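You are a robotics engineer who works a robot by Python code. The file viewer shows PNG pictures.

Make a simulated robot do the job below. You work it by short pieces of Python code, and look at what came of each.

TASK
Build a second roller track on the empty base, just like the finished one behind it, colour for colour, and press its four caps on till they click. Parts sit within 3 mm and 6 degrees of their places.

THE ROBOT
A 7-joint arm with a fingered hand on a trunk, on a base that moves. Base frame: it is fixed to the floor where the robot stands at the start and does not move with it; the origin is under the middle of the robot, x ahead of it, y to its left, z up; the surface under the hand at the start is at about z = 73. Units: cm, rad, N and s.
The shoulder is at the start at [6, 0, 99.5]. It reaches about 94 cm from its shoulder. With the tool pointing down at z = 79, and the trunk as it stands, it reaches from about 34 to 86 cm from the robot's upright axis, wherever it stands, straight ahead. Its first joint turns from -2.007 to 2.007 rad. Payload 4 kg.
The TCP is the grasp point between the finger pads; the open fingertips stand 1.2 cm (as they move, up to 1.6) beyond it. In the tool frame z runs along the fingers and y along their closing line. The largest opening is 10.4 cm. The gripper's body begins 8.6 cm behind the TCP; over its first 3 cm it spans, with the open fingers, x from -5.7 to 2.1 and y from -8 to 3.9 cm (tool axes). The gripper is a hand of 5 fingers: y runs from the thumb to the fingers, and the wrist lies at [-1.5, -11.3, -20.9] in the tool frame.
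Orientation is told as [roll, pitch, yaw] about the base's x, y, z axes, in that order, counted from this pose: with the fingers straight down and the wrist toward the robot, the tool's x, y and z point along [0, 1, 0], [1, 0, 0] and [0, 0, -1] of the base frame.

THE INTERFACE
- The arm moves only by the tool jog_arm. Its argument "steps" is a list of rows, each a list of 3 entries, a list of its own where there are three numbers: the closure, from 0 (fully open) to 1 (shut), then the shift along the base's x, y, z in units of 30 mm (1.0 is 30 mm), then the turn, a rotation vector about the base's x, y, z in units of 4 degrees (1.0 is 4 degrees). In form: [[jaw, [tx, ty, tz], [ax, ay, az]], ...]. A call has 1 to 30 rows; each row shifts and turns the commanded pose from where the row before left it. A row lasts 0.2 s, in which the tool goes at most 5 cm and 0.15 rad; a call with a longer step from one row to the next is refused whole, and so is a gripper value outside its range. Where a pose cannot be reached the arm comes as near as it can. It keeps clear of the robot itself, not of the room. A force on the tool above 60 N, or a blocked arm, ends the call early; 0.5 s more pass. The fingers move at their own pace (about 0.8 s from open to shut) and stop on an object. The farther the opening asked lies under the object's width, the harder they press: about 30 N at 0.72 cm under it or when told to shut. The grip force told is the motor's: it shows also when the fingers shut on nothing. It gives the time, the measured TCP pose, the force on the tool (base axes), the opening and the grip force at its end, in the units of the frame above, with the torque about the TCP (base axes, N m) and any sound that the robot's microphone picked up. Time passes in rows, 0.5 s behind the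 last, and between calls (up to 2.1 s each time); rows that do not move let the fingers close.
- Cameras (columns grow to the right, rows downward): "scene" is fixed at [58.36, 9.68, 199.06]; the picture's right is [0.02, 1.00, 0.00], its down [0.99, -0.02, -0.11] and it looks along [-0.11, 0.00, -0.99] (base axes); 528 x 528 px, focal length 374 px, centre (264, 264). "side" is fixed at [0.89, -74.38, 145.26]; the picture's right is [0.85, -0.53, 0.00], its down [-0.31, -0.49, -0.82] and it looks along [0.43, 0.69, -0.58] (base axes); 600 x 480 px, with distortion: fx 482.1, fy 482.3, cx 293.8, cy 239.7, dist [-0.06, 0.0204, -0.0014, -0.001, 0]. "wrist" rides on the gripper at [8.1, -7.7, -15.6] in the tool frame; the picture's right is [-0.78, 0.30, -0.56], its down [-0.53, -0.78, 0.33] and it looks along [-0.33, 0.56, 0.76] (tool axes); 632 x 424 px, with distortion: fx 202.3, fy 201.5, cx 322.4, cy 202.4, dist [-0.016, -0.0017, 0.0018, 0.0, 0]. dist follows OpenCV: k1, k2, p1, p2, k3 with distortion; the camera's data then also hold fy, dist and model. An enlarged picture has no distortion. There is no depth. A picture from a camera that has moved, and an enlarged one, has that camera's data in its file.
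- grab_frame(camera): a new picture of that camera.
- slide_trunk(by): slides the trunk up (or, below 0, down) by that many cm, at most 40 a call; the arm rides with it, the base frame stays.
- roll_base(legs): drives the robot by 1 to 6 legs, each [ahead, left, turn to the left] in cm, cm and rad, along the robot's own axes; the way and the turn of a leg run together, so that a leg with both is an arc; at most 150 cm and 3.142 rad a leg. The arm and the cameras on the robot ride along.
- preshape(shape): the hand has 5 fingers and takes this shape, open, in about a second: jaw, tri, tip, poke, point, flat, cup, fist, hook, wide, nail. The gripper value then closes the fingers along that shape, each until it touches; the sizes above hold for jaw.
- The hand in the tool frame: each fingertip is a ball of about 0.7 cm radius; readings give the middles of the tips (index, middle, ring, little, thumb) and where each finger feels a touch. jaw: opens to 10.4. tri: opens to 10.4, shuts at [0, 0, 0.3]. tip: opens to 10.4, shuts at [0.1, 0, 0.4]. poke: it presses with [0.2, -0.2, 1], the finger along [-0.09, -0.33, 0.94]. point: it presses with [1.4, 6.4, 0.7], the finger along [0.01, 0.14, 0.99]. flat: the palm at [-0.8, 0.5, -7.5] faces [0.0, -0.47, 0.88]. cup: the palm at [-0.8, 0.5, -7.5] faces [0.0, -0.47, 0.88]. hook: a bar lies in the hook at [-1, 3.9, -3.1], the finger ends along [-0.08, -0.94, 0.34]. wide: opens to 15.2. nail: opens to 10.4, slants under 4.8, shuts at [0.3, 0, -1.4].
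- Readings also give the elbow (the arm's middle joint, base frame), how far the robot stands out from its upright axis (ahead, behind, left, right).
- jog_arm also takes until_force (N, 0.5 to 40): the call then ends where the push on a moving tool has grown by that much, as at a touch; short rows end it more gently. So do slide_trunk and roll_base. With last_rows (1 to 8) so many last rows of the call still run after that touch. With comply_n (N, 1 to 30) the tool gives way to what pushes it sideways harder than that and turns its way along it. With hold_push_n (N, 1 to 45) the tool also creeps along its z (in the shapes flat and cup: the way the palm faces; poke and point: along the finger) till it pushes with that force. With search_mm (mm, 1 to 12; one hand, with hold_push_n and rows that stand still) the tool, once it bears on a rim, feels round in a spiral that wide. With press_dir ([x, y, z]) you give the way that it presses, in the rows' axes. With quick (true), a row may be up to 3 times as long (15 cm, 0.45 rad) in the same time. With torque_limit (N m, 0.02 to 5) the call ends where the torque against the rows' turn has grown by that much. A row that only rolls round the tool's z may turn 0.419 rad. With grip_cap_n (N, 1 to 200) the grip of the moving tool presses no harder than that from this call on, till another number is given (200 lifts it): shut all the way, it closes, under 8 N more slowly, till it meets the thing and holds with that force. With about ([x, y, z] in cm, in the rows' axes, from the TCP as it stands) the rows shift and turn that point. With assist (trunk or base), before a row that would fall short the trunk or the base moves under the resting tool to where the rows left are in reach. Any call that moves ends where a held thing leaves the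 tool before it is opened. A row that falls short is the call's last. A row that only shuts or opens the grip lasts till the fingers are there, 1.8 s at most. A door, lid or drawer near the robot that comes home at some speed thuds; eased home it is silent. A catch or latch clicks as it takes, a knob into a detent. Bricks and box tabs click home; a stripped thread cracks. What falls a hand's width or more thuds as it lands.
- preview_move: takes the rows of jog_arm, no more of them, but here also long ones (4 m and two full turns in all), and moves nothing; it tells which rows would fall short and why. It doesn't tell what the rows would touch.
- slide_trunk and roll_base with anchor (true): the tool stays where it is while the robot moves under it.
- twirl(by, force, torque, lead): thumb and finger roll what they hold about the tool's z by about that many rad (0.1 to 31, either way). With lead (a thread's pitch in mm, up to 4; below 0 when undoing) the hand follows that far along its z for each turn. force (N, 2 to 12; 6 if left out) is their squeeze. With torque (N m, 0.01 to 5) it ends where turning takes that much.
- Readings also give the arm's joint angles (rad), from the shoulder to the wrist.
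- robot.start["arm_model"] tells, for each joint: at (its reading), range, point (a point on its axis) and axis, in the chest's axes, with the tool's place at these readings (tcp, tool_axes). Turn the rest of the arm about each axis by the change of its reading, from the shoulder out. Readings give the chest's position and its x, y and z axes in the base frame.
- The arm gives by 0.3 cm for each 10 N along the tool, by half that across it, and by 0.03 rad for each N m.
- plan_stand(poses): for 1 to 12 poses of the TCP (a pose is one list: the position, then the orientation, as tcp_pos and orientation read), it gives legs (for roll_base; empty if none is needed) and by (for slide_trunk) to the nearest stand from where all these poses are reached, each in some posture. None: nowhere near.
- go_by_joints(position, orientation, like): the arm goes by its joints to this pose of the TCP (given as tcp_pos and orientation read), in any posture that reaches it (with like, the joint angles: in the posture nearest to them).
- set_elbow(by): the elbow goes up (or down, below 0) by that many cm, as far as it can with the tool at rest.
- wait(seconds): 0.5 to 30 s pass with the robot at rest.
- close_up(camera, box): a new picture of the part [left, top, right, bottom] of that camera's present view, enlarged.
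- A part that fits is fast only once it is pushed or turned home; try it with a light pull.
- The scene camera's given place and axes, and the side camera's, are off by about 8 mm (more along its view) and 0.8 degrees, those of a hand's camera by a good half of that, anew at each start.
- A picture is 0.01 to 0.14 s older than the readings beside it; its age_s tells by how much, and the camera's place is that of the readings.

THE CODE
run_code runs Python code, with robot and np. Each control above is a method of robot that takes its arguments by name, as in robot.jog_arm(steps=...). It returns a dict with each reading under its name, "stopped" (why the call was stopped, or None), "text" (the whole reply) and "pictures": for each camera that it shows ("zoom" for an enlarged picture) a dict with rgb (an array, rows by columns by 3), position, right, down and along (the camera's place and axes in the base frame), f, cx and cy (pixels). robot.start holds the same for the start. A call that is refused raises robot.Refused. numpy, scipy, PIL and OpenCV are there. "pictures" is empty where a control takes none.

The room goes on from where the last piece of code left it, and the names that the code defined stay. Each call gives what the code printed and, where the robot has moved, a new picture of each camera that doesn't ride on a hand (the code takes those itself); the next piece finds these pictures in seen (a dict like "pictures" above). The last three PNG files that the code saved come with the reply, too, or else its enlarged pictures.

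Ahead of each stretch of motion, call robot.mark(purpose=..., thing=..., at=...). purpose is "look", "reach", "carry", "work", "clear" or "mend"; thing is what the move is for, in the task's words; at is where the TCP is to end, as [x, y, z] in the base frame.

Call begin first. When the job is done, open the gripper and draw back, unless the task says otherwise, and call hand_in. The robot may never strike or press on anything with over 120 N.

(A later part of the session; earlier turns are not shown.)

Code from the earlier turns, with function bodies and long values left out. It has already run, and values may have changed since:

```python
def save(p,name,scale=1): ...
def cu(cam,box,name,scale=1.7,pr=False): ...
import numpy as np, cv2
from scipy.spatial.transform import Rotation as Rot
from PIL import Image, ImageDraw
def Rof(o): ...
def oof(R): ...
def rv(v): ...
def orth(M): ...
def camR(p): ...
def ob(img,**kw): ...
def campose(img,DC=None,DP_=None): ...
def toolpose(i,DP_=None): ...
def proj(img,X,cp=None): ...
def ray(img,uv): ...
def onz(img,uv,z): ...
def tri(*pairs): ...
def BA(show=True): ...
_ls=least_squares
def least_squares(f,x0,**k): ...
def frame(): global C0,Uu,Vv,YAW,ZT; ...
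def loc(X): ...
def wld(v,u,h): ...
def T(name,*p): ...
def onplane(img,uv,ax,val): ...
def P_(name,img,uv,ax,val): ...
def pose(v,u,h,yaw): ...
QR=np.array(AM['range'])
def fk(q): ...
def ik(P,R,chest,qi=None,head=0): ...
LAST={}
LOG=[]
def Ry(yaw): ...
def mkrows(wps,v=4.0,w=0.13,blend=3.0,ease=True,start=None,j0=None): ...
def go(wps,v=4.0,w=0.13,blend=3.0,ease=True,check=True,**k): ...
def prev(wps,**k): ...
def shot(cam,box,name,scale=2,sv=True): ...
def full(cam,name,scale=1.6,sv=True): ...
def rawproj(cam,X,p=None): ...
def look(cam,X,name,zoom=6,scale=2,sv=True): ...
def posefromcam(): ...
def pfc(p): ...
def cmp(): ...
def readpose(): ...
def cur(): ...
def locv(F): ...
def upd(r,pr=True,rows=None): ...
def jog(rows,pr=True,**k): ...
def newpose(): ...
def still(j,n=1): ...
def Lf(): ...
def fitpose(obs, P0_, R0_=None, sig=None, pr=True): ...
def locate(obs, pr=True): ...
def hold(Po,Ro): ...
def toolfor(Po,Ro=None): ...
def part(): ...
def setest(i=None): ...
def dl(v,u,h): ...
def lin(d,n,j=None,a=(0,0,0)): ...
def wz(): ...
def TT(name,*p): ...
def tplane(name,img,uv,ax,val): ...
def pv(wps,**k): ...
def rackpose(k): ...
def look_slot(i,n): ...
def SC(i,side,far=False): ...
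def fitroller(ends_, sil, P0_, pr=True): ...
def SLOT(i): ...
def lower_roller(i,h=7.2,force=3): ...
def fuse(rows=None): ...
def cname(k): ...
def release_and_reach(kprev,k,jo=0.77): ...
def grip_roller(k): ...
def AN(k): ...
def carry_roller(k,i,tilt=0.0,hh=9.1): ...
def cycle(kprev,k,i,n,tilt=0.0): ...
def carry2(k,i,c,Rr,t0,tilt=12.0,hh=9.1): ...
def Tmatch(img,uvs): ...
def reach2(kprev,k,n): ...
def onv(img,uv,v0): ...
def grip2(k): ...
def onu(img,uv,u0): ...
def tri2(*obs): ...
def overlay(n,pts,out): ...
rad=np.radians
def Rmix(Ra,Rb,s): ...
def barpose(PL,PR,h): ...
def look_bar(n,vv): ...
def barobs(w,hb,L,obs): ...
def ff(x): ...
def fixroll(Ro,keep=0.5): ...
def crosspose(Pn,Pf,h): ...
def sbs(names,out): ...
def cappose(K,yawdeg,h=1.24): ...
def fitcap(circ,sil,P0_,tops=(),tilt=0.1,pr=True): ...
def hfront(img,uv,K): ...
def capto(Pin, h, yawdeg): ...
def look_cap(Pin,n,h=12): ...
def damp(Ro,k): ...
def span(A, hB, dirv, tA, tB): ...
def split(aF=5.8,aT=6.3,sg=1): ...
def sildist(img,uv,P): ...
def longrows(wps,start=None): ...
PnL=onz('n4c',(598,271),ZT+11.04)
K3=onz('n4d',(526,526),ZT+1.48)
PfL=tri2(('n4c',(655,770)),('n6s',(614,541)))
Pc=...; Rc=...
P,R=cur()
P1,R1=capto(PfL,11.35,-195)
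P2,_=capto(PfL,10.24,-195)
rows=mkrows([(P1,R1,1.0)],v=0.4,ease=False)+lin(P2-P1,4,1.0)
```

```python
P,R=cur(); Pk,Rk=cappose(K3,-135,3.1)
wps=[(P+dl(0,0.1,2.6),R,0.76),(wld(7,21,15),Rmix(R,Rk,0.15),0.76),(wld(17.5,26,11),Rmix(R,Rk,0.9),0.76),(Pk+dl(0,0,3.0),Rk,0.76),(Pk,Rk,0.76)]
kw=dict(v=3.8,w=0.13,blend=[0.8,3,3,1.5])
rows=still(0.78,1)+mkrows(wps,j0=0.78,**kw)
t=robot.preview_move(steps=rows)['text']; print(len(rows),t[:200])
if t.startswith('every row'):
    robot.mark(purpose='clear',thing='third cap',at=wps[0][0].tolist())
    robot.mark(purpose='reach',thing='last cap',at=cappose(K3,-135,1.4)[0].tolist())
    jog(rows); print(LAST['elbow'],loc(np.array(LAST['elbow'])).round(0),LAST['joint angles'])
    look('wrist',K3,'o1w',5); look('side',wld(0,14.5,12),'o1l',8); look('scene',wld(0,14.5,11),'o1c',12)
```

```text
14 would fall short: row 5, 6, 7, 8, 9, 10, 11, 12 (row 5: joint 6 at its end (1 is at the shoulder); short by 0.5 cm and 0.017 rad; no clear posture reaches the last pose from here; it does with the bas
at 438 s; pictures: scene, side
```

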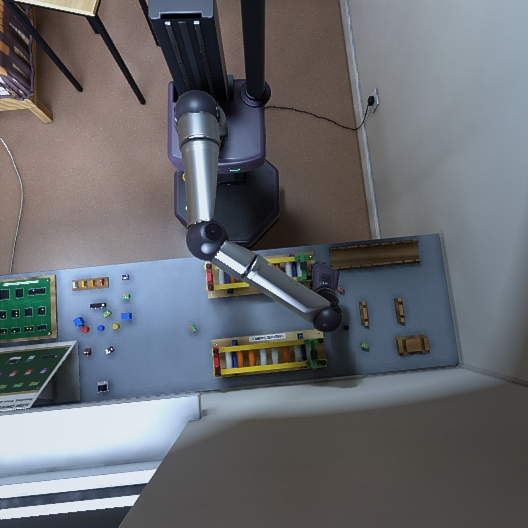

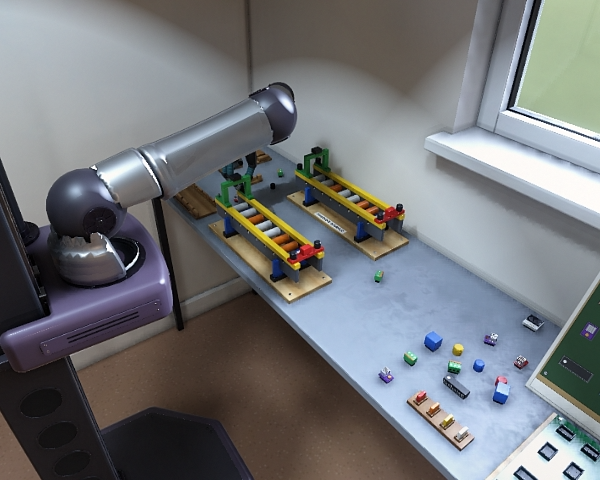

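```python
print(t)
print(LAST['joint angles'],loc(np.array(LAST['elbow'])).round(0),[ (j['range']) for j in robot.start['arm_model']['joints']] if isinstance(robot.start['arm_model'],dict) and 'joints' in robot.start['arm_model'] else robot.start['arm_model'])
P,R=cur()
for yw in (-115,-100,-85,-60):
    Pk,Rk=cappose(K3,yw,1.4)
    wps=[(P+dl(0,0.1,2.6),R,0.76),(wld(4.5,22,14.5),Rmix(R,Rk,0.25),0.76),(wld(13,26,10),Rmix(R,Rk,0.85),0.76),(Pk+dl(0,0,4.0),Rk,0.76),(Pk,Rk,0.76)]
    rows=mkrows(wps,v=3.8,w=0.14,blend=[0.8,3,3,1.5])
    print(yw,len(rows),robot.preview_move(steps=rows)['text'].split('\n')[0])
```

```text
would fall short: row 5, 6, 7, 8, 9, 10, 11, 12 (row 5: joint 6 at its end (1 is at the shoulder); short by 0.5 cm and 0.017 rad; no clear posture reaches the last pose from here; it does with the base 14.1 cm ahead and 14.1 to the left; with assist the robot looks for a place from which the rows are in reach)
fingertips at the last pose, as now bent (base frame): [[64.4, 36.4, 75.7], [63.3, 37.8, 75.8], [62.9, 39.9, 82.7], [62.2, 40.9, 83.2], [65.4, 38.9, 75.8]]
[-0.094, 1.391, 1.141, 0.977, 2.555, -1.625, 1.124] [ -6. -12.  41.] {'at': [-0.36442, 0.03456, 0.30456, 1.91253, -0.59236, 0.75206, 1.01404], 'range': [[-1.95477, 1.95477], [-0.31416, 2.70526], [-2.56563, 2.56563], [0.03491, 2.6529], [-2.86234, 2.86234], [-2.00713, 2.00713], [-3.00197, 3.00197]], 'point': [[5.94, -0.1, -9.98], [5.93, -0.11, 0.02], [6.26, 0.01, 10.51], [7.04, 0.28, 35.0], [15.19, 6.78, 30.91], [32.52, 20.6, 22.23], [36.74, 20.6, 16.64]], 'axis': [[0.0007, 0.0011, -1.0], [-0.3564, 0.9343, 0.0008], [0.0316, 0.0112, 0.9994], [-0.62, 0.7845, 0.0108], [0.728, 0.5804, -0.3648], [-0.6777, 0.529, -0.5108], [0.6024, 0.001, -0.7982]], 'slides': [False, False, False, False, False, False, False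], 'tcp': [43.88, 22.12, 1.31], 'tool_axes': [[-0.0001, 1.0, 0.0012], [1.0, 0.0001, 0.0007], [0.0007, 0.0012, -1.0]]}
-115 15 would fall short: row 6, 7, 8, 9, 10, 11, 12, 13 (row 6: joint 6 at its end (1 is at the shoulder); short by 1.3 cm and 0.105 rad; no clear posture reaches the last pose from here; it does with the base 14.1 cm ahead and 14.1 to the left; with assist the robot looks for a place from which the rows are in reach)
-100 17 would fall short: row 6, 7, 8, 9, 10, 11, 12, 13, 14, 15 (row 6: joint 6 at its end (1 is at the shoulder); short by 0.4 cm and 0.035 rad; no clear posture reaches the last pose from here; it does with the base 14.1 cm ahead and 14.1 to the left; with assist the robot looks for a place from which the rows are in reach)
-85 19 would fall short: row 7, 8, 9, 10, 11, 12, 13, 14, 15, 16, 17 (row 7: joint 5, 6 at its end (1 is at the shoulder); short by 0.9 cm and 0.105 rad; no clear posture reaches the last pose from here; it does with the base 14.1 cm ahead and 14.1 to the left; with assist the robot looks for a place from which the rows are in reach)
-60 22 would fall short: row 8, 9, 10, 11, 12, 13, 14, 15, 16, 17, 18, 19, 20 (row 8: joint 5, 6 at its end (1 is at the shoulder); short by 0.9 cm and 0.122 rad; no clear posture reaches the last pose from here; it does with the base 7.1 cm ahead and 7.1 to the left; it does with the tool turned by [0.506, -0.105, 0.0] rad about the base axes; with assist the robot looks for a place from which the rows are in reach)
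at 438 s; pictures: scene, side
```

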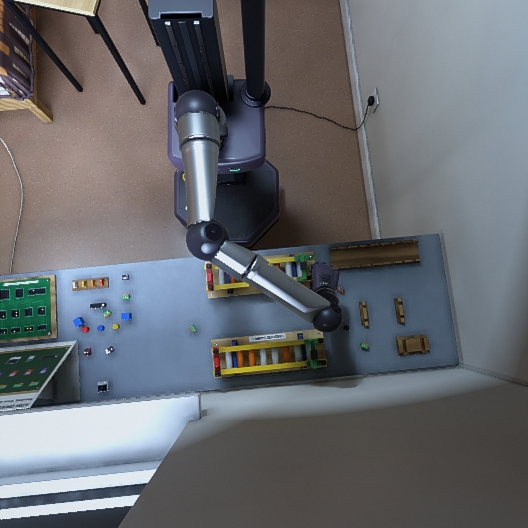

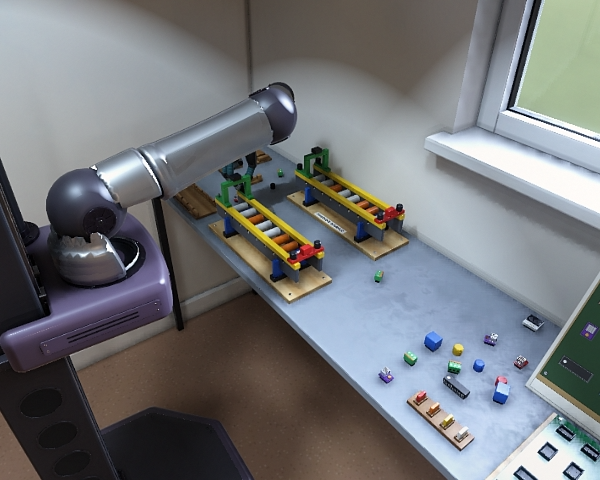

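```python
print(LAST['text'])
print([(l['clock'],l['robot x, y, heading']) for i,l in enumerate(LOG) if 'robot x, y, heading' in l and (i==0 or np.abs(np.array(l['robot x, y, heading'])-np.array(LOG[i-1].get('robot x, y, heading',[0,0,0]))).max()>1)])
print(list(LAST.keys()))
```

```text
clock: 437.7
tcp_pos: [48.61, 26.3, 84.66]
orientation: [0.024, -0.007, 2.955]
force: [-0.6, 0.7, 1.7]
ft_torque: [-0.02, 0.01, -0.03]
opening: 1.03
finger_force: 5.8
shape: tri
fingertips: [[0.9, 1.29, 0.42], [-0.82, 0.99, 0.31], [-2.53, -0.43, -6.62], [-3.78, -0.56, -7.1], [0.05, -1.2, 0.29]]
touch: [[0.63, 0.81, 0.32], [-0.52, 0.57, 0.38], -, -, [0.15, -0.61, 0.28]]
joint angles: [-0.094, 1.391, 1.141, 0.977, 2.555, -1.625, 1.124]
elbow: [41.51, -2.2, 114.12]
joints allow a turn about the tool's z of: [1.92, -4.363]
trunk travel left (down, up): [-65.8, 33.2]
robot x, y, heading: [1.31, -5.78, 0.01]
stands out: [66.0, 27.6, 38.7, 27.6]
chest position: [1.24, -5.58, 107.63]
chest axes: [[1.0, 0.0063, -0.002], [-0.0063, 1.0, -0.0014], [0.002, 0.0014, 1.0]]
[(0.0, [-0.08, 0.21, 0.003]), (1.6, [9.04, 21.72, 0.005]), (108.4, [1.04, 21.82, 0.004]), (275.2, [1.31, -5.75, 0.01])]
['stopped', 'text', 'clock', 'tcp_pos', 'orientation', 'force', 'ft_torque', 'opening', 'finger_force', 'shape', 'fingertips', 'touch', 'joint angles', 'elbow', "joints allow a turn about the tool's z of", 'trunk travel left (down, up)', 'robot x, y, heading', 'stands out', 'chest position', 'chest axes', 'pictures']
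at 438 s; pictures: none, as the robot has not moved
```

```python
def follow(poses,chest,q,n=6,pr=True):
    mid=QR.mean(1); half=(QR[:,1]-QR[:,0])/2; out=[]
    P0_,R0_=cur()
    for nm,Pw,Rw in poses:
        for s in np.linspace(0,1,n+1)[1:]:
            Pt=P0_+(Pw-P0_)*s-chest; Rt=Rmix(R0_,Rw,s); qp=q.copy()
            def f(x):
                p,r,pts=fk(x); m=np.maximum(0,np.abs(x-mid)-(half-0.45))
                return np.concatenate([p-Pt,30*Rot.from_matrix(r@Rt.T).as_rotvec(),0.08*(x-qp),0.3*m])
            so=_ls(f,np.clip(q,QR[:,0]+.06,QR[:,1]-.06),bounds=(QR[:,0]+.05,QR[:,1]-.05)); q=so.x
        P0_,R0_=Pw,Rw
        print('  ',nm,q.round(2),'err',np.linalg.norm(so.fun[:6]).round(2),'elbow',loc(fk(q)[2][3]+chest).round(0))
    return q
qn=np.array(LAST['joint angles'])
RL=Rof([0,0.21,YAW-np.pi/2])
for bx,by,yw in [(1.3,21.8,-95),(9,21.7,-100),(9,21.7,-120),(9,12,-95)]:
    print(bx,by,yw); P,R=cur()
    follow([('here',P+[0,0,3],R),('K3',*cappose(K3,yw,1.4)),('nL',wld(-3.27,15.93,11.55),Ry(YAW+rad(-165))),('up',wld(-3.3,14,19),Ry(YAW+rad(-110))),('pn',wld(-3.3,10.2,11.5),RL),('pf',wld(3.3,10.2,11.5),RL)],np.array([bx,by,107.7]),qn.copy())
```

```text
1.3 21.8 -95
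   here [ 0.55  1.23  1.16  1.42  2.49 -1.68  0.86] err 0.0 elbow [-11.  -5.  47.]
   K3 [-0.29  1.38  0.41  0.85  2.16 -1.45 -0.72] err 0.0 elbow [-5. 22. 42.]
   nL [ 0.46  1.04  0.94  1.72  2.45 -1.53  0.46] err 0.0 elbow [-12.  -1.  53.]
   up [ 0.43  0.72  1.01  1.96  2.18 -1.54 -0.25] err 0.0 elbow [-18.   3.  61.]
   pn [ 0.67  0.8   0.99  2.15  1.84 -1.15 -0.49] err 0.0 elbow [-20.  -3.  59.]
   pf [ 0.6   0.89  0.95  1.93  1.85 -1.22 -0.6 ] err 0.0 elbow [-17.  -3.  57.]
9 21.7 -100
   here [ 0.71  1.23  1.28  1.73  2.44 -1.6   1.02] err 0.0 elbow [ -7. -10.  47.]
   K3 [-0.16  1.31  0.65  1.19  2.   -1.49 -0.4 ] err 0.0 elbow [ 3. 17. 44.]
   nL [ 0.55  0.98  1.02  1.98  2.45 -1.41  0.59] err 0.0 elbow [-7. -3. 54.]
   up [ 0.58  0.71  1.24  2.19  2.2  -1.56 -0.06] err 0.0 elbow [-12.  -0.  61.]
   pn [ 0.83  0.83  1.17  2.39  1.76 -1.22 -0.3 ] err 0.0 elbow [-14.  -7.  58.]
   pf [ 0.75  0.9   1.12  2.18  1.77 -1.27 -0.42] err 0.0 elbow [-12.  -6.  57.]
9 21.7 -120
   here [ 0.71  1.23  1.28  1.73  2.44 -1.6   1.02] err 0.0 elbow [ -7. -10.  47.]
   K3 [-0.21  1.34  0.56  1.02  2.26 -1.57 -0.26] err 0.0 elbow [ 3. 18. 43.]
   nL [ 0.55  0.99  1.03  1.98  2.44 -1.42  0.59] err 0.0 elbow [-7. -3. 54.]
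   up [ 0.58  0.71  1.24  2.19  2.2  -1.56 -0.06] err 0.0 elbow [-12.  -0.  61.]
   pn [ 0.83  0.83  1.17  2.39  1.76 -1.22 -0.3 ] err 0.0 elbow [-14.  -7.  58.]
   pf [ 0.75  0.9   1.12  2.18  1.77 -1.27 -0.42] err 0.0 elbow [-12.  -6.  57.]
9 12 -95
   here [ 0.49  1.32  1.35  1.65  2.42 -1.57  1.22] err 0.0 elbow [ -2. -14.  43.]
   K3 [-0.45  1.35  0.48  0.94  2.19 -1.51 -0.51] err 0.0 elbow [ 1. 16. 42.]
   nL [ 0.34  1.13  1.13  1.86  2.45 -1.47  0.83] err 0.0 elbow [-2. -9. 50.]
   up [ 0.18  0.73  1.09  2.02  2.35 -1.57  0.05] err 0.0 elbow [-9. -2. 61.]
   pn [ 0.39  0.78  1.06  2.28  1.96 -1.2  -0.13] err 0.0 elbow [-9. -7. 60.]
   pf [ 0.37  0.85  1.01  2.08  1.95 -1.25 -0.28] err 0.0 elbow [-7. -7. 58.]
at 438 s; pictures: none, as the robot has not moved
```

```python
P,R=cur()
wps=[(P+dl(0,0.1,2.6),R,0.76),(wld(5.0,21.5,15.0),Ry(YAW+rad(-180)),0.76)]
rows=still(0.78,1)+mkrows(wps,j0=0.78,v=3.0,w=0.12,blend=0.8)
t=robot.preview_move(steps=rows)['text']; print(len(rows),t[:200])
if t.startswith('every row'):
    robot.mark(purpose='clear',thing='third cap',at=wps[-1][0].tolist())
    jog(rows)
    robot.mark(purpose='reach',thing='last cap',at=cappose(K3,-110,1.4)[0].tolist())
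    upd(robot.roll_base(legs=[[6.0,25.0,0.0]],anchor=True))
    print(LAST['robot x, y, heading'],LAST['joint angles'],loc(np.array(LAST['elbow'])).round(0))
    look('side',wld(0,14.5,12),'o1l',8)
```

```text
7 every row is in reach
fingertips at the last pose, as now bent (base frame): [[48.4, 30.9, 87.5], [48.6, 32.7, 87.6], [49.8, 34.4, 94.5], [49.9, 35.6, 95.0], [50.8, 32.0, 87.7]]
t 440.4 loc [ 4.96 21.47 14.97] read [ 4.85 21.35 15.08] ori [-0.    -0.003 -3.144] F [ 0.9  0.6 -0.2] Tq [0.02 0.01 0.  ] open 2.54 gf 0.1 stop None
t 446.0 loc [ 4.9  21.78 14.98] read [ 4.94 21.72 15.01] ori [ 0.002 -0.002 -3.148] F [-0.3 -0.5 -0.1] Tq [-0.01  0.02  0.05] open 2.54 gf 0.1 stop None
[7.06, 19.61, 0.007] [0.414, 1.197, 1.197, 1.552, 2.478, -1.642, 0.862] [-4. -3. 48.]
at 446 s; pictures: scene, side, o1l.png
```

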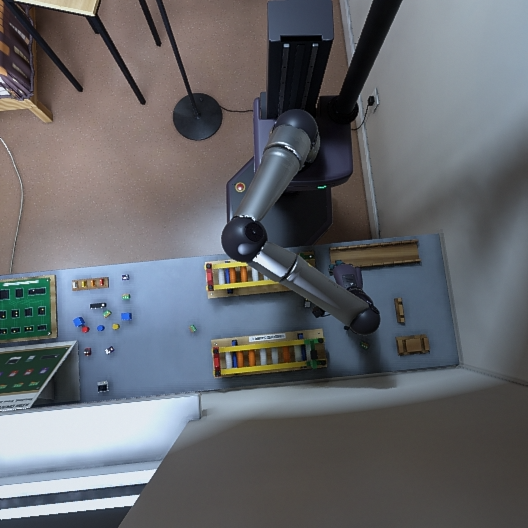

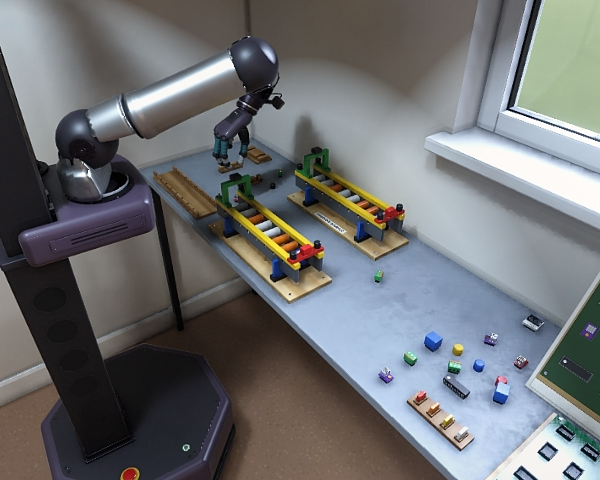

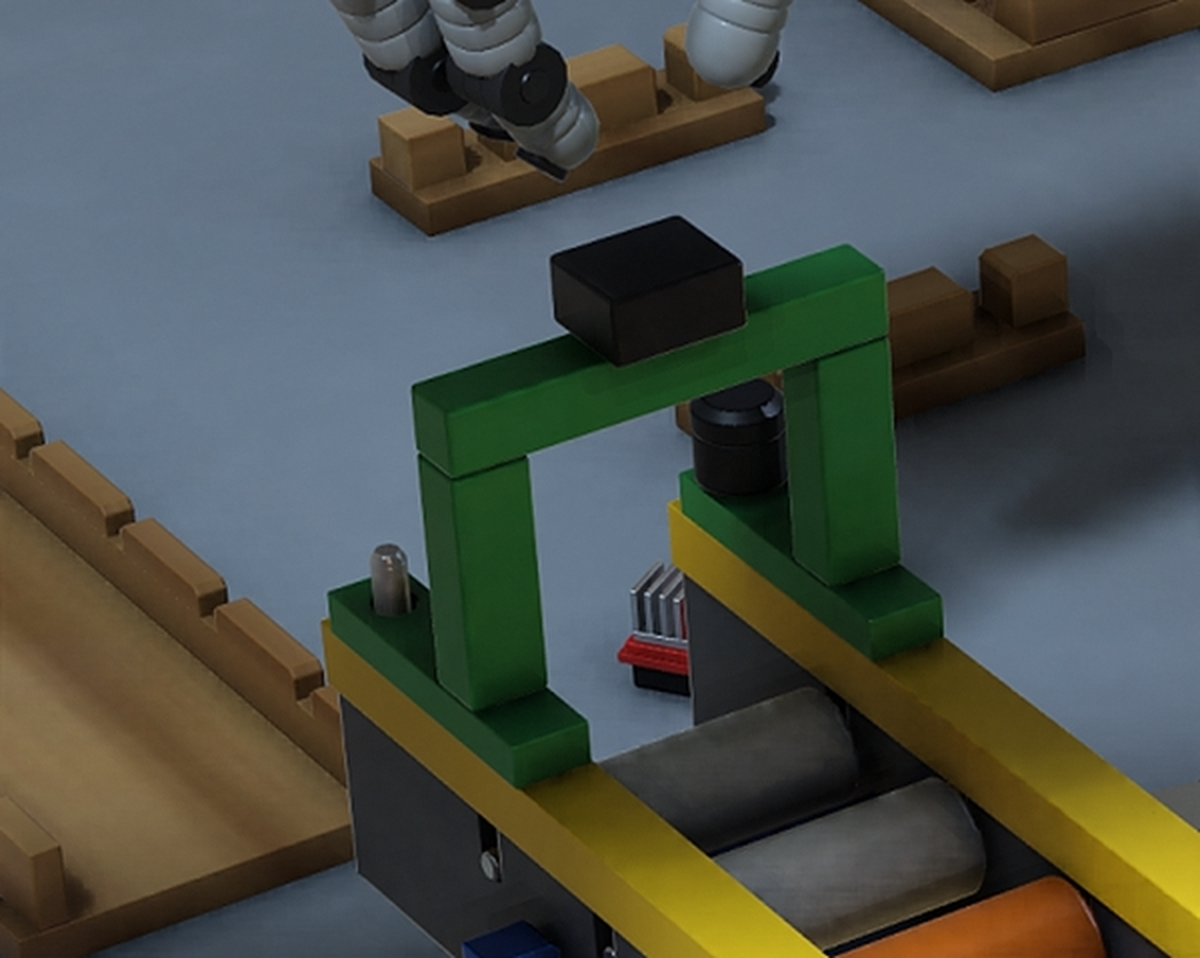

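```python
P,R=cur()
for yw in (-115,-105,-95):
    Pk,Rk=cappose(K3,yw,3.1)
    wps=[(wld(16,26,10.5),Rmix(R,Rk,0.85),0.76),(Pk+dl(0,0,3.0),Rk,0.76),(Pk,Rk,0.76)]
    kw=dict(v=3.8,w=0.135,blend=[3,1.5])
    if pv(wps+[(cappose(K3,yw,1.2)[0],Rk,0.76)],v=3.8,w=0.135,blend=[3,1.5,0.1]): break
else: raise SystemExit
YW3=yw; print(yw)
go(wps,**kw); print(LAST['joint angles'])
look('wrist',K3+[0,0,0.0],'o2w',5); look('side',K3,'o2s',13); look('scene',wld(0,14.5,11),'o2c',12)
```

```text
13 every row is in reach
-115
t 449.0 loc [20.33 26.43  3.2 ] read [20.25 26.32  3.23] ori [ 0.     0.001 -2.01 ] F [ 0.5 -0.2 -0.9] Tq [ 0.01  0.02 -0.01] open 2.54 gf 0.3 stop None
[-0.126, 1.454, 0.906, 0.934, 1.916, -1.751, -0.279]
at 449 s; pictures: scene, side, o2w.png, o2s.png, o2c.png
```

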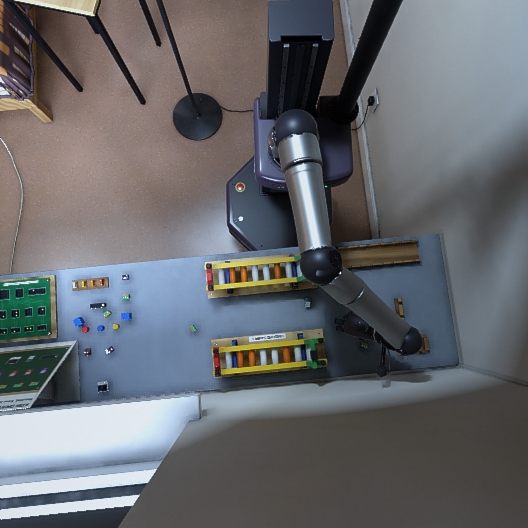

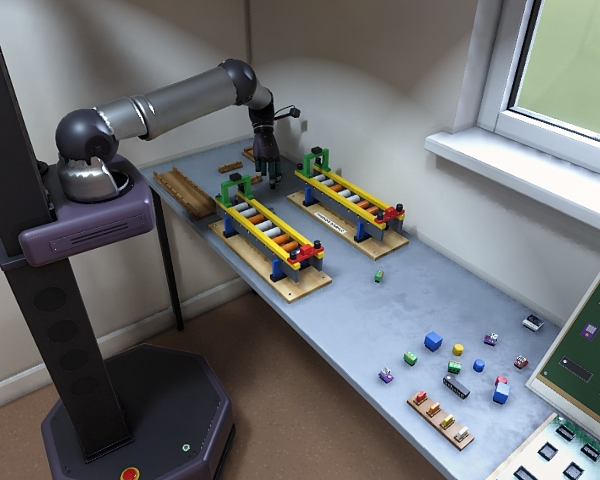

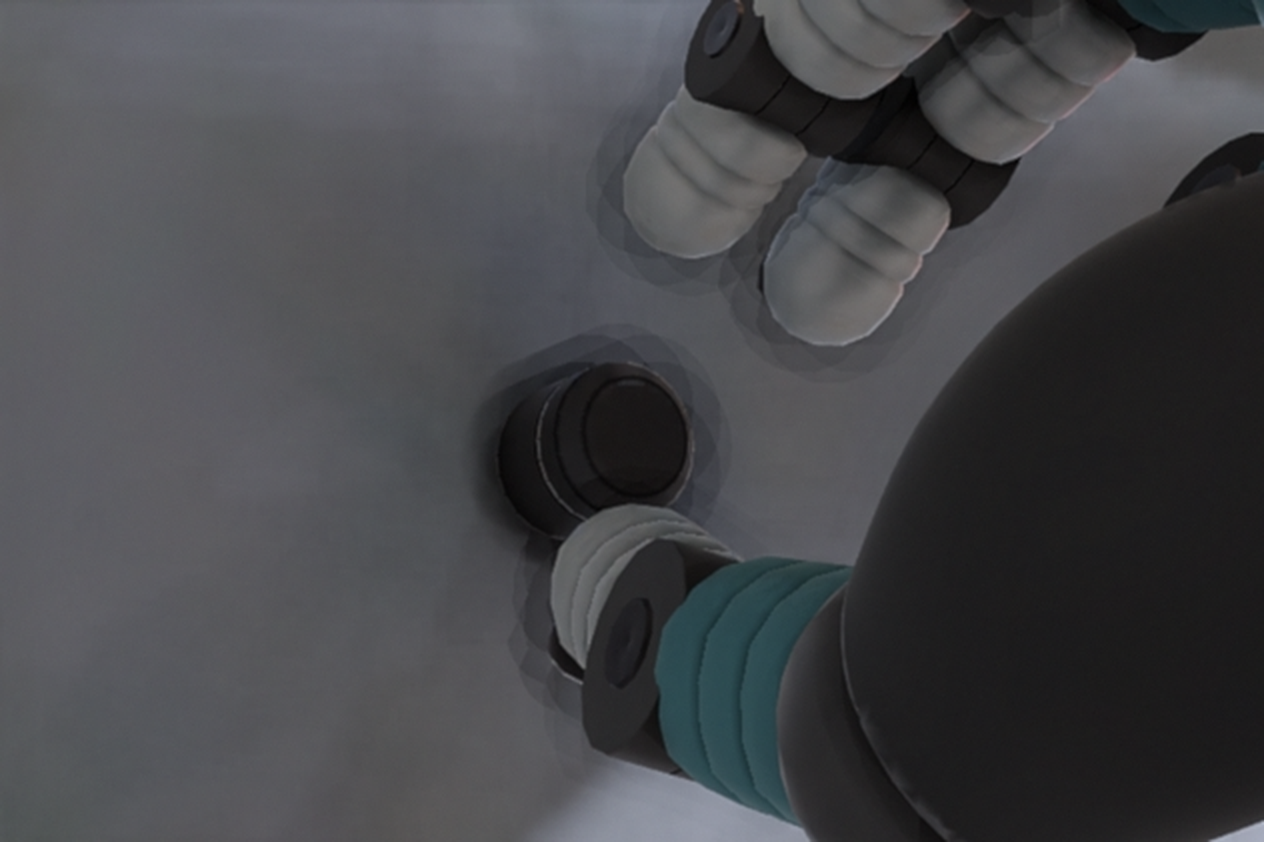

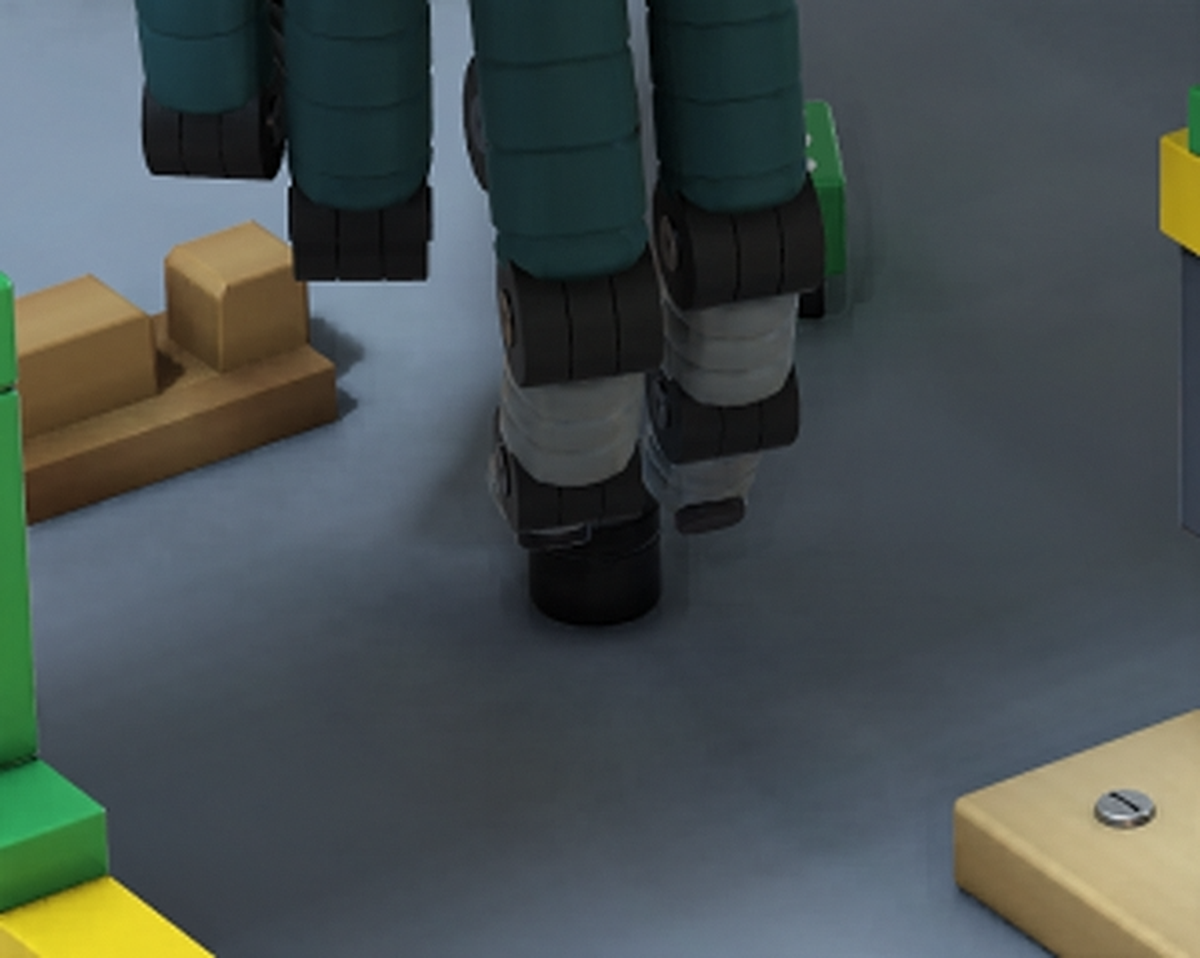

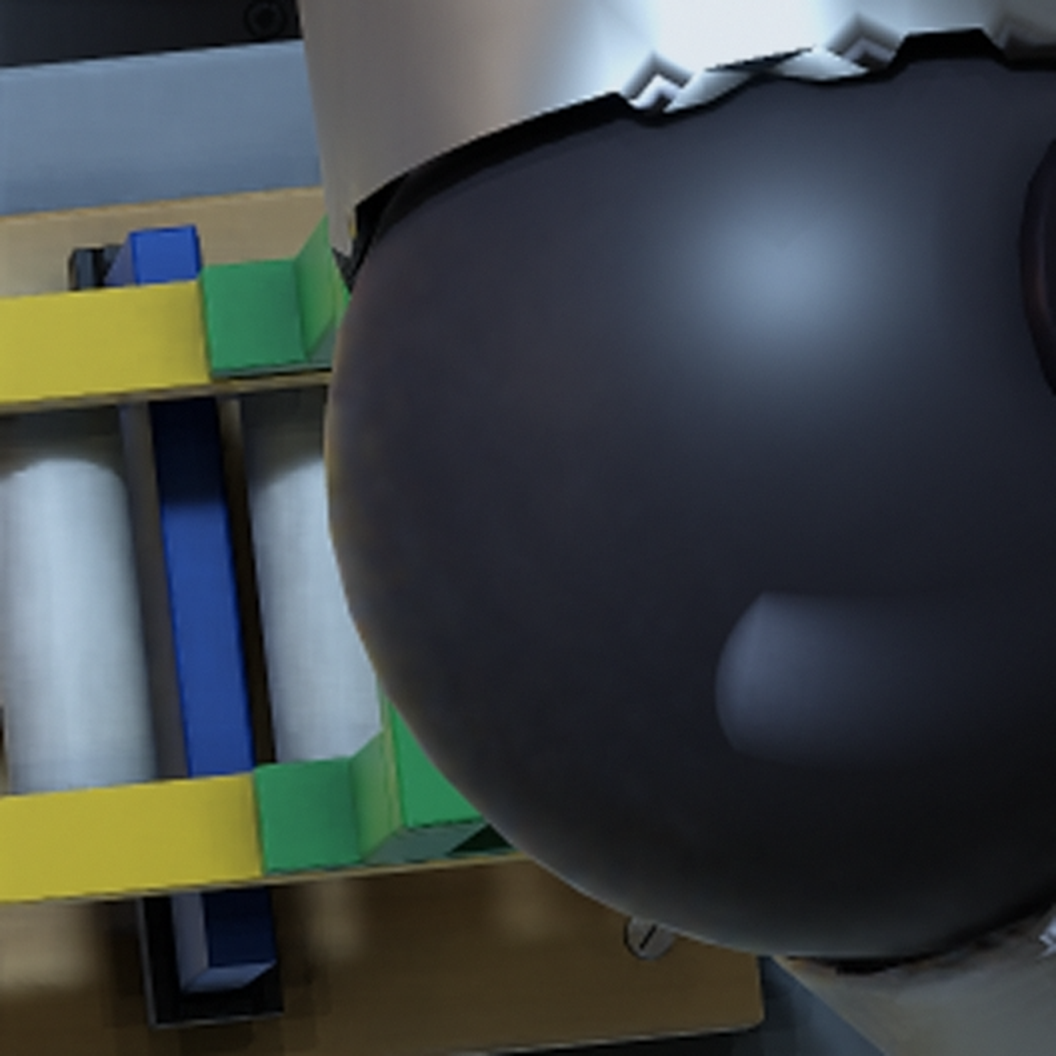

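```python
Kw=onz('o2w',(635,436),ZT+1.48); print(loc(Kw).round(2),loc(K3).round(2),onu('o1l',(388,549),15.93).round(2))
assert np.linalg.norm(Kw-K3)<0.3
Pk,Rk=cappose(Kw,YW3,1.40)
rows=mkrows([(Pk+dl(0,0,0.9),Rk,0.76),(Pk,Rk,0.76)],v=0.7,blend=0.3,ease=False)+still(1.0,1)
jog(rows,grip_cap_n=8); print(LAST['fingertips'])
P,R=cur(); hold(np.array([*(P+R@np.array([0.05,0.05,0]))[:2],ZT]),Lf())
ok=LAST['opening']>0.3 and LAST['finger_force']>5
Ph,Rh=capto(PnL,11.65,-170)
wps=[(P+dl(0,0,4),R,1.0),(wld(9,25.5,13.5),Rmix(R,Rh,0.55),1.0),(wld(-1.5,21.5,15.5),Rh,1.0),(Ph+dl(0,0.8,1.2),Rh,1.0),(Ph,Rh,1.0)]
kw=dict(v=3.8,w=0.12,blend=[2,4,2.5,0.7])
if ok and pv(wps,**kw):
    robot.mark(purpose='carry',thing='last cap',at=capto(PnL,10.27,-170)[0].tolist())
    go(wps,**kw)
    X=wld(-3.27,15.93,12); look('scene',X+dl(2,0,3),'o3c',8); look('wrist',X,'o3w',5); look('side',X,'o3s',16)
```

```text
[20.32 26.6   1.48] [20.34 26.45  1.48] [-3.26 15.93 11.04]
t 451.5 loc [20.33 26.67  1.35] read [20.28 26.58  1.45] ori [-0.    -0.001 -2.004] F [0.6 0.3 0.3] Tq [ 0.01 -0.03  0.01] open 1.17 gf 7.7 stop None
    touch: [[0.58, 0.62, 0.22], [-0.52, 0.59, 0.18], -, -, [-0.03, -0.66, 0.19]]
[[0.93, 1.07, 0.39], [-0.89, 0.89, 0.29], [-2.49, -0.84, -6.07], [-3.61, -0.81, -6.64], [-0.01, -1.29, 0.2]]
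in tool [0.05 0.05 1.35]
13 every row is in reach
t 454.7 loc [-3.16 15.89 13.1 ] read [-3.17 15.77 13.15] ori [ 0.     0.001 -2.97 ] F [-0.7  0.3 -0.7] Tq [0.   0.02 0.  ] open 0.87 gf 7.7 stop None
    touch: [[0.58, 0.71, 0.35], [-0.52, 0.41, 0.33], -, -, [0.04, -0.73, 0.18]]
at 455 s; pictures: scene, side, o3c.png, o3w.png, o3s.png
```

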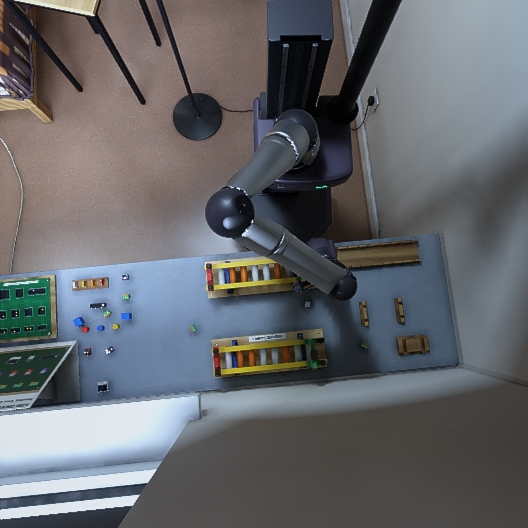

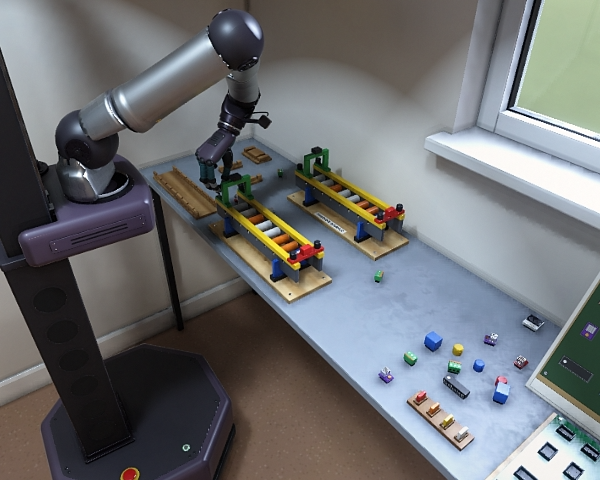

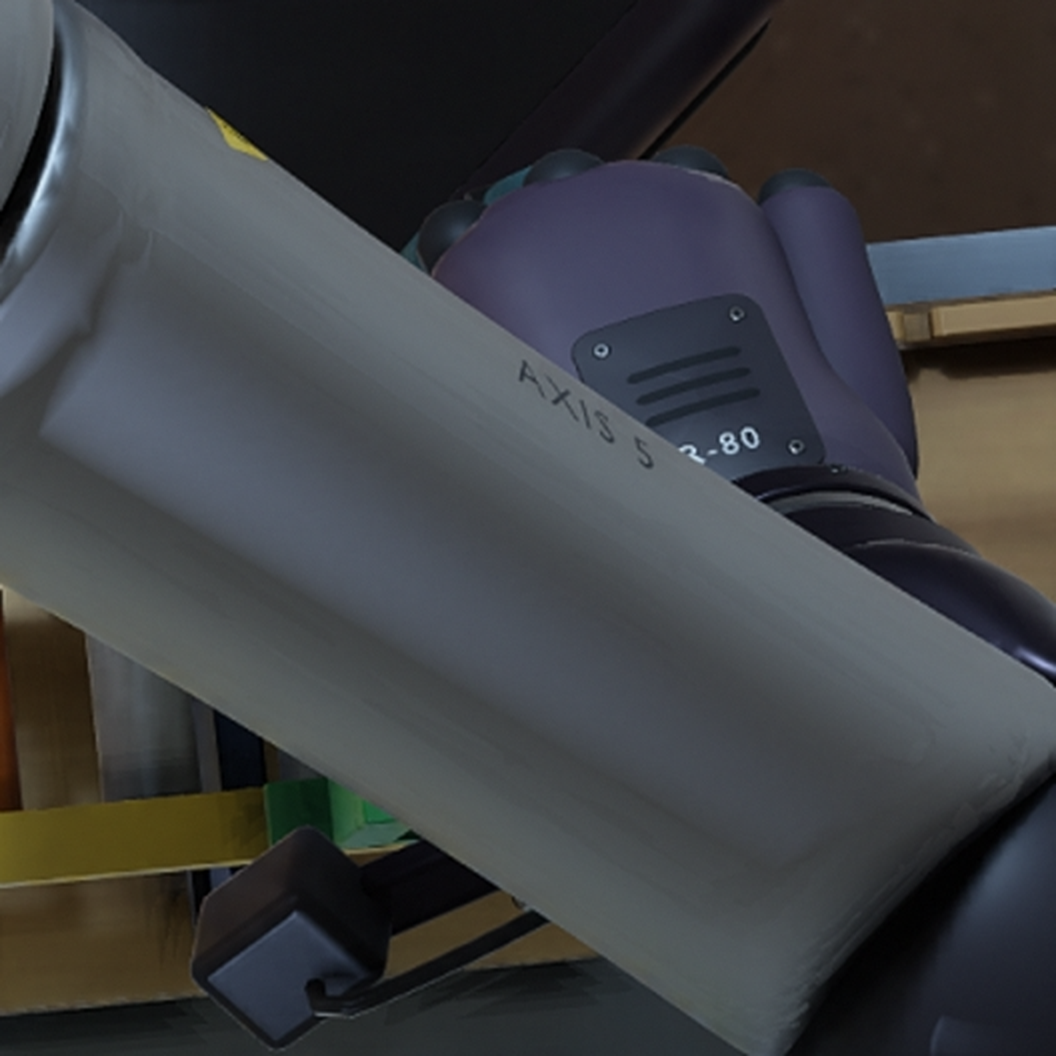

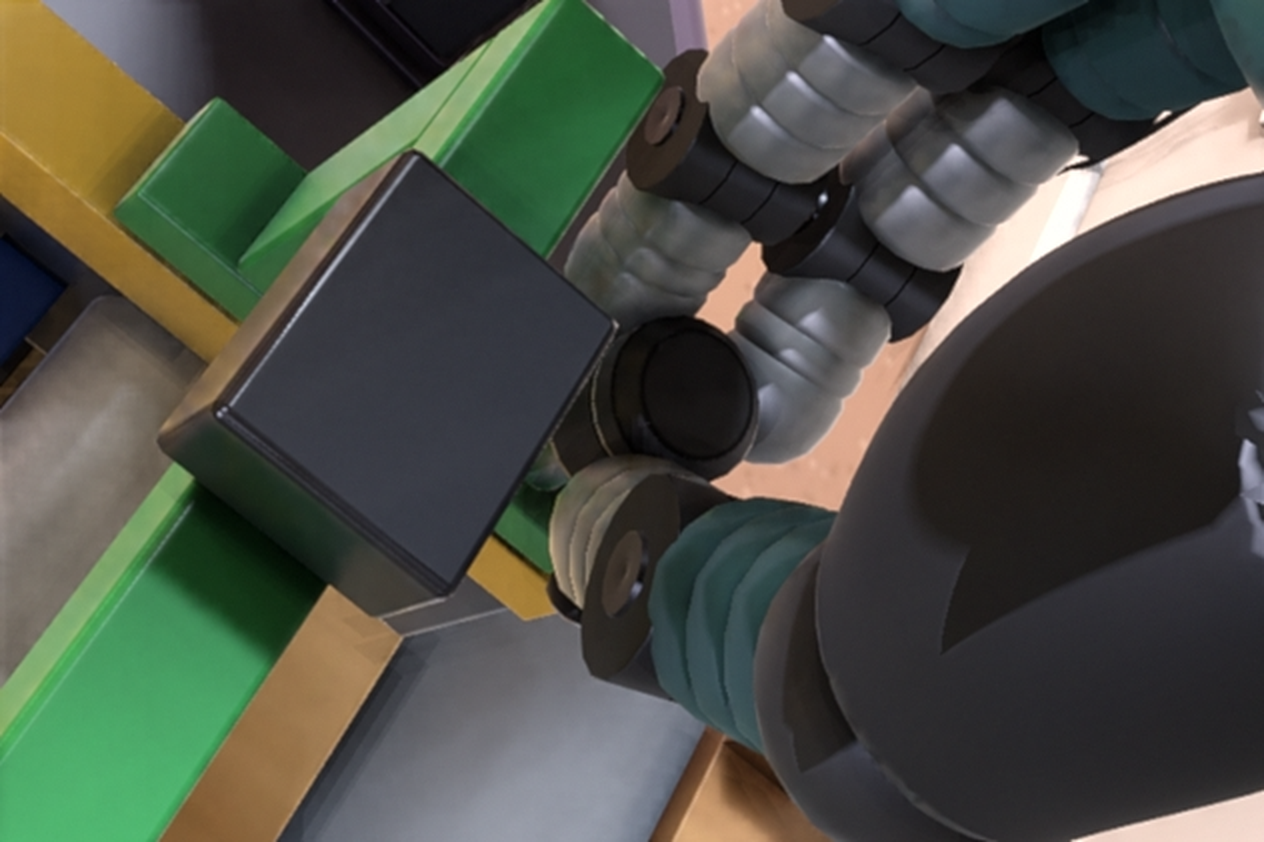

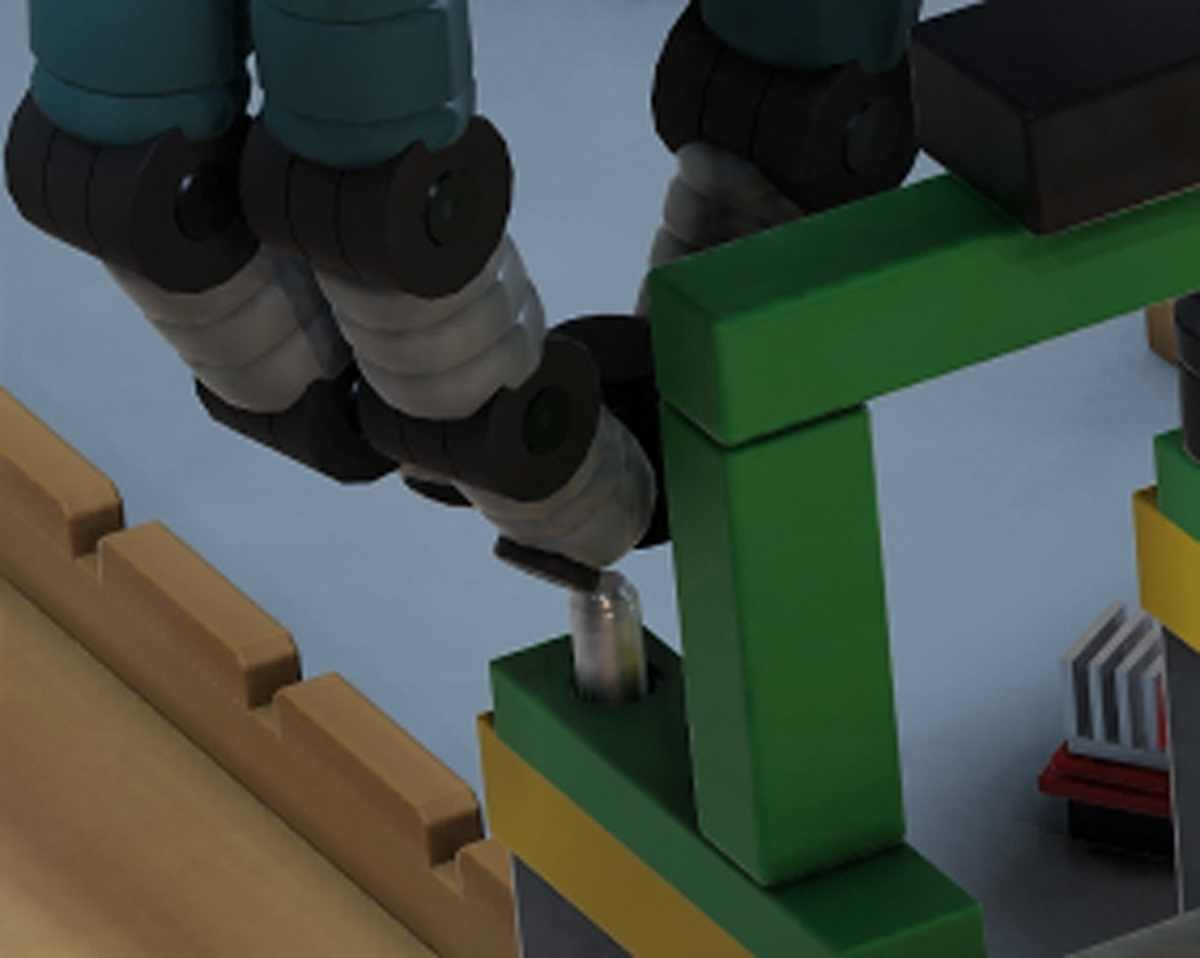

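```python
locate(Tmatch('o3c',[(601,350),(737,314),(796,446)])+[('o3w',wld(-1.17,11.73,16.6),(415,151)),('o3w',wld(-1.16,13.66,16.6),(617,326)),('o3w',wld(1.17,13.63,16.6),(447,595)),('o3w',wld(1.16,11.71,16.6),(218,411))])
Pc,Rc=part()
look('wrist',Pc+[0,0,0.3],'o4w',11)
look('side',wld(-3.27,15.93,12.0),'o4s',24)
for n in ('o4w','o4s'):
    im=np.array(Image.open(n+'.png').convert('RGB')).astype(float)/255
    Image.fromarray((im**0.5*255).astype(np.uint8)).save(n+'.png')
```

```text
hand [-3.07 15.86 13.03] moved [ 0.09 -0.03 -0.08] [-0.0004 -0.0005 -0.0006] res [-1.  1. -1.  0.  0.  1.  1. -0.  0.  2. -1.  1. -2. -2.]
at 455 s; pictures: o4w.png, o4s.png
```

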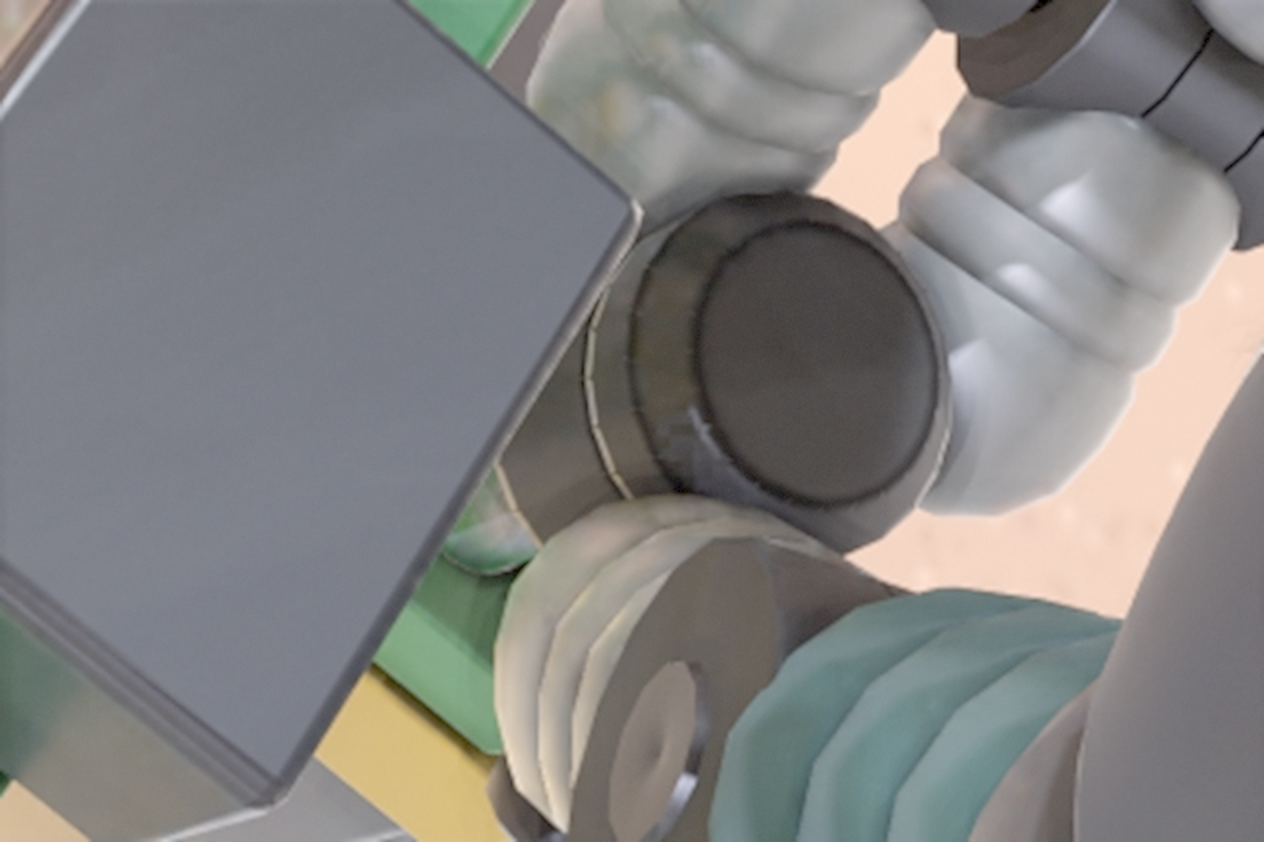

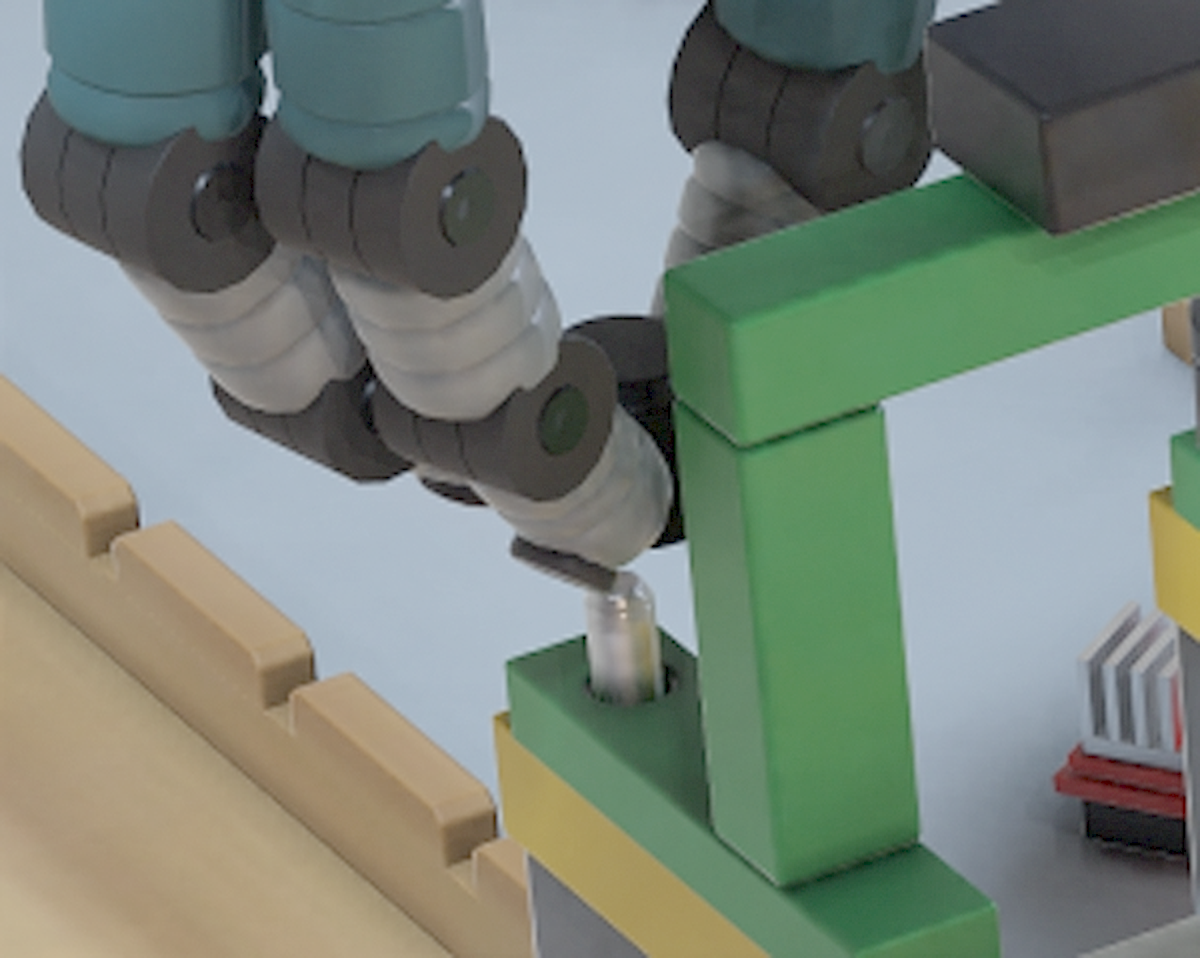

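```python
print([sildist('o4w',uv,PnL) for uv in [(520,560)]],[sildist('o4s',uv,PnL) for uv in [(588,640),(659,640)]])
Pc,Rc=fitcap(circ=[('o4w',(499,470),0.8,0),('o4w',(530,532),0.8,0),('o4w',(587,360),0.8,0.91),('o4w',(598,300),0.8,0.91),('o4w',(615,475),0.8,0.91),
 ('o4w',(697,350),0.56,1.5),('o4w',(938,370),0.56,1.5),('o4w',(805,222),0.56,1.5),('o4w',(835,503),0.56,1.5),('o4s',(662,547),0.8,0),('o4s',(622,316),0.56,1.5),('o4s',(635,381),0.56,1.5)],sil=[],P0_=Pc)
P,R=cur(); print(R.T@(Pc-P),loc(PnL))
```

```text
[(-0.3, array([ 0.58,  0.81, -0.  ]))] [(0.3, array([ 0.9 , -0.44,  0.  ])), (-0.3, array([ 0.89, -0.45,  0.  ]))]
cap bottom [-3.19 15.78 11.84] tilt v,u [1.9 2.6] sd [0.03 0.04 0.02] [1.6 1.6] res [ 0.3  0.1 -0.1  0.2 -0.3  0.8  1.1  1.4  1.6 -0.3 -0.1  0.2]
[0.05261324 0.13428533 1.1882156 ] [-3.27381649 15.9276542  11.04      ]
at 455 s; pictures: none, as the robot has not moved
```

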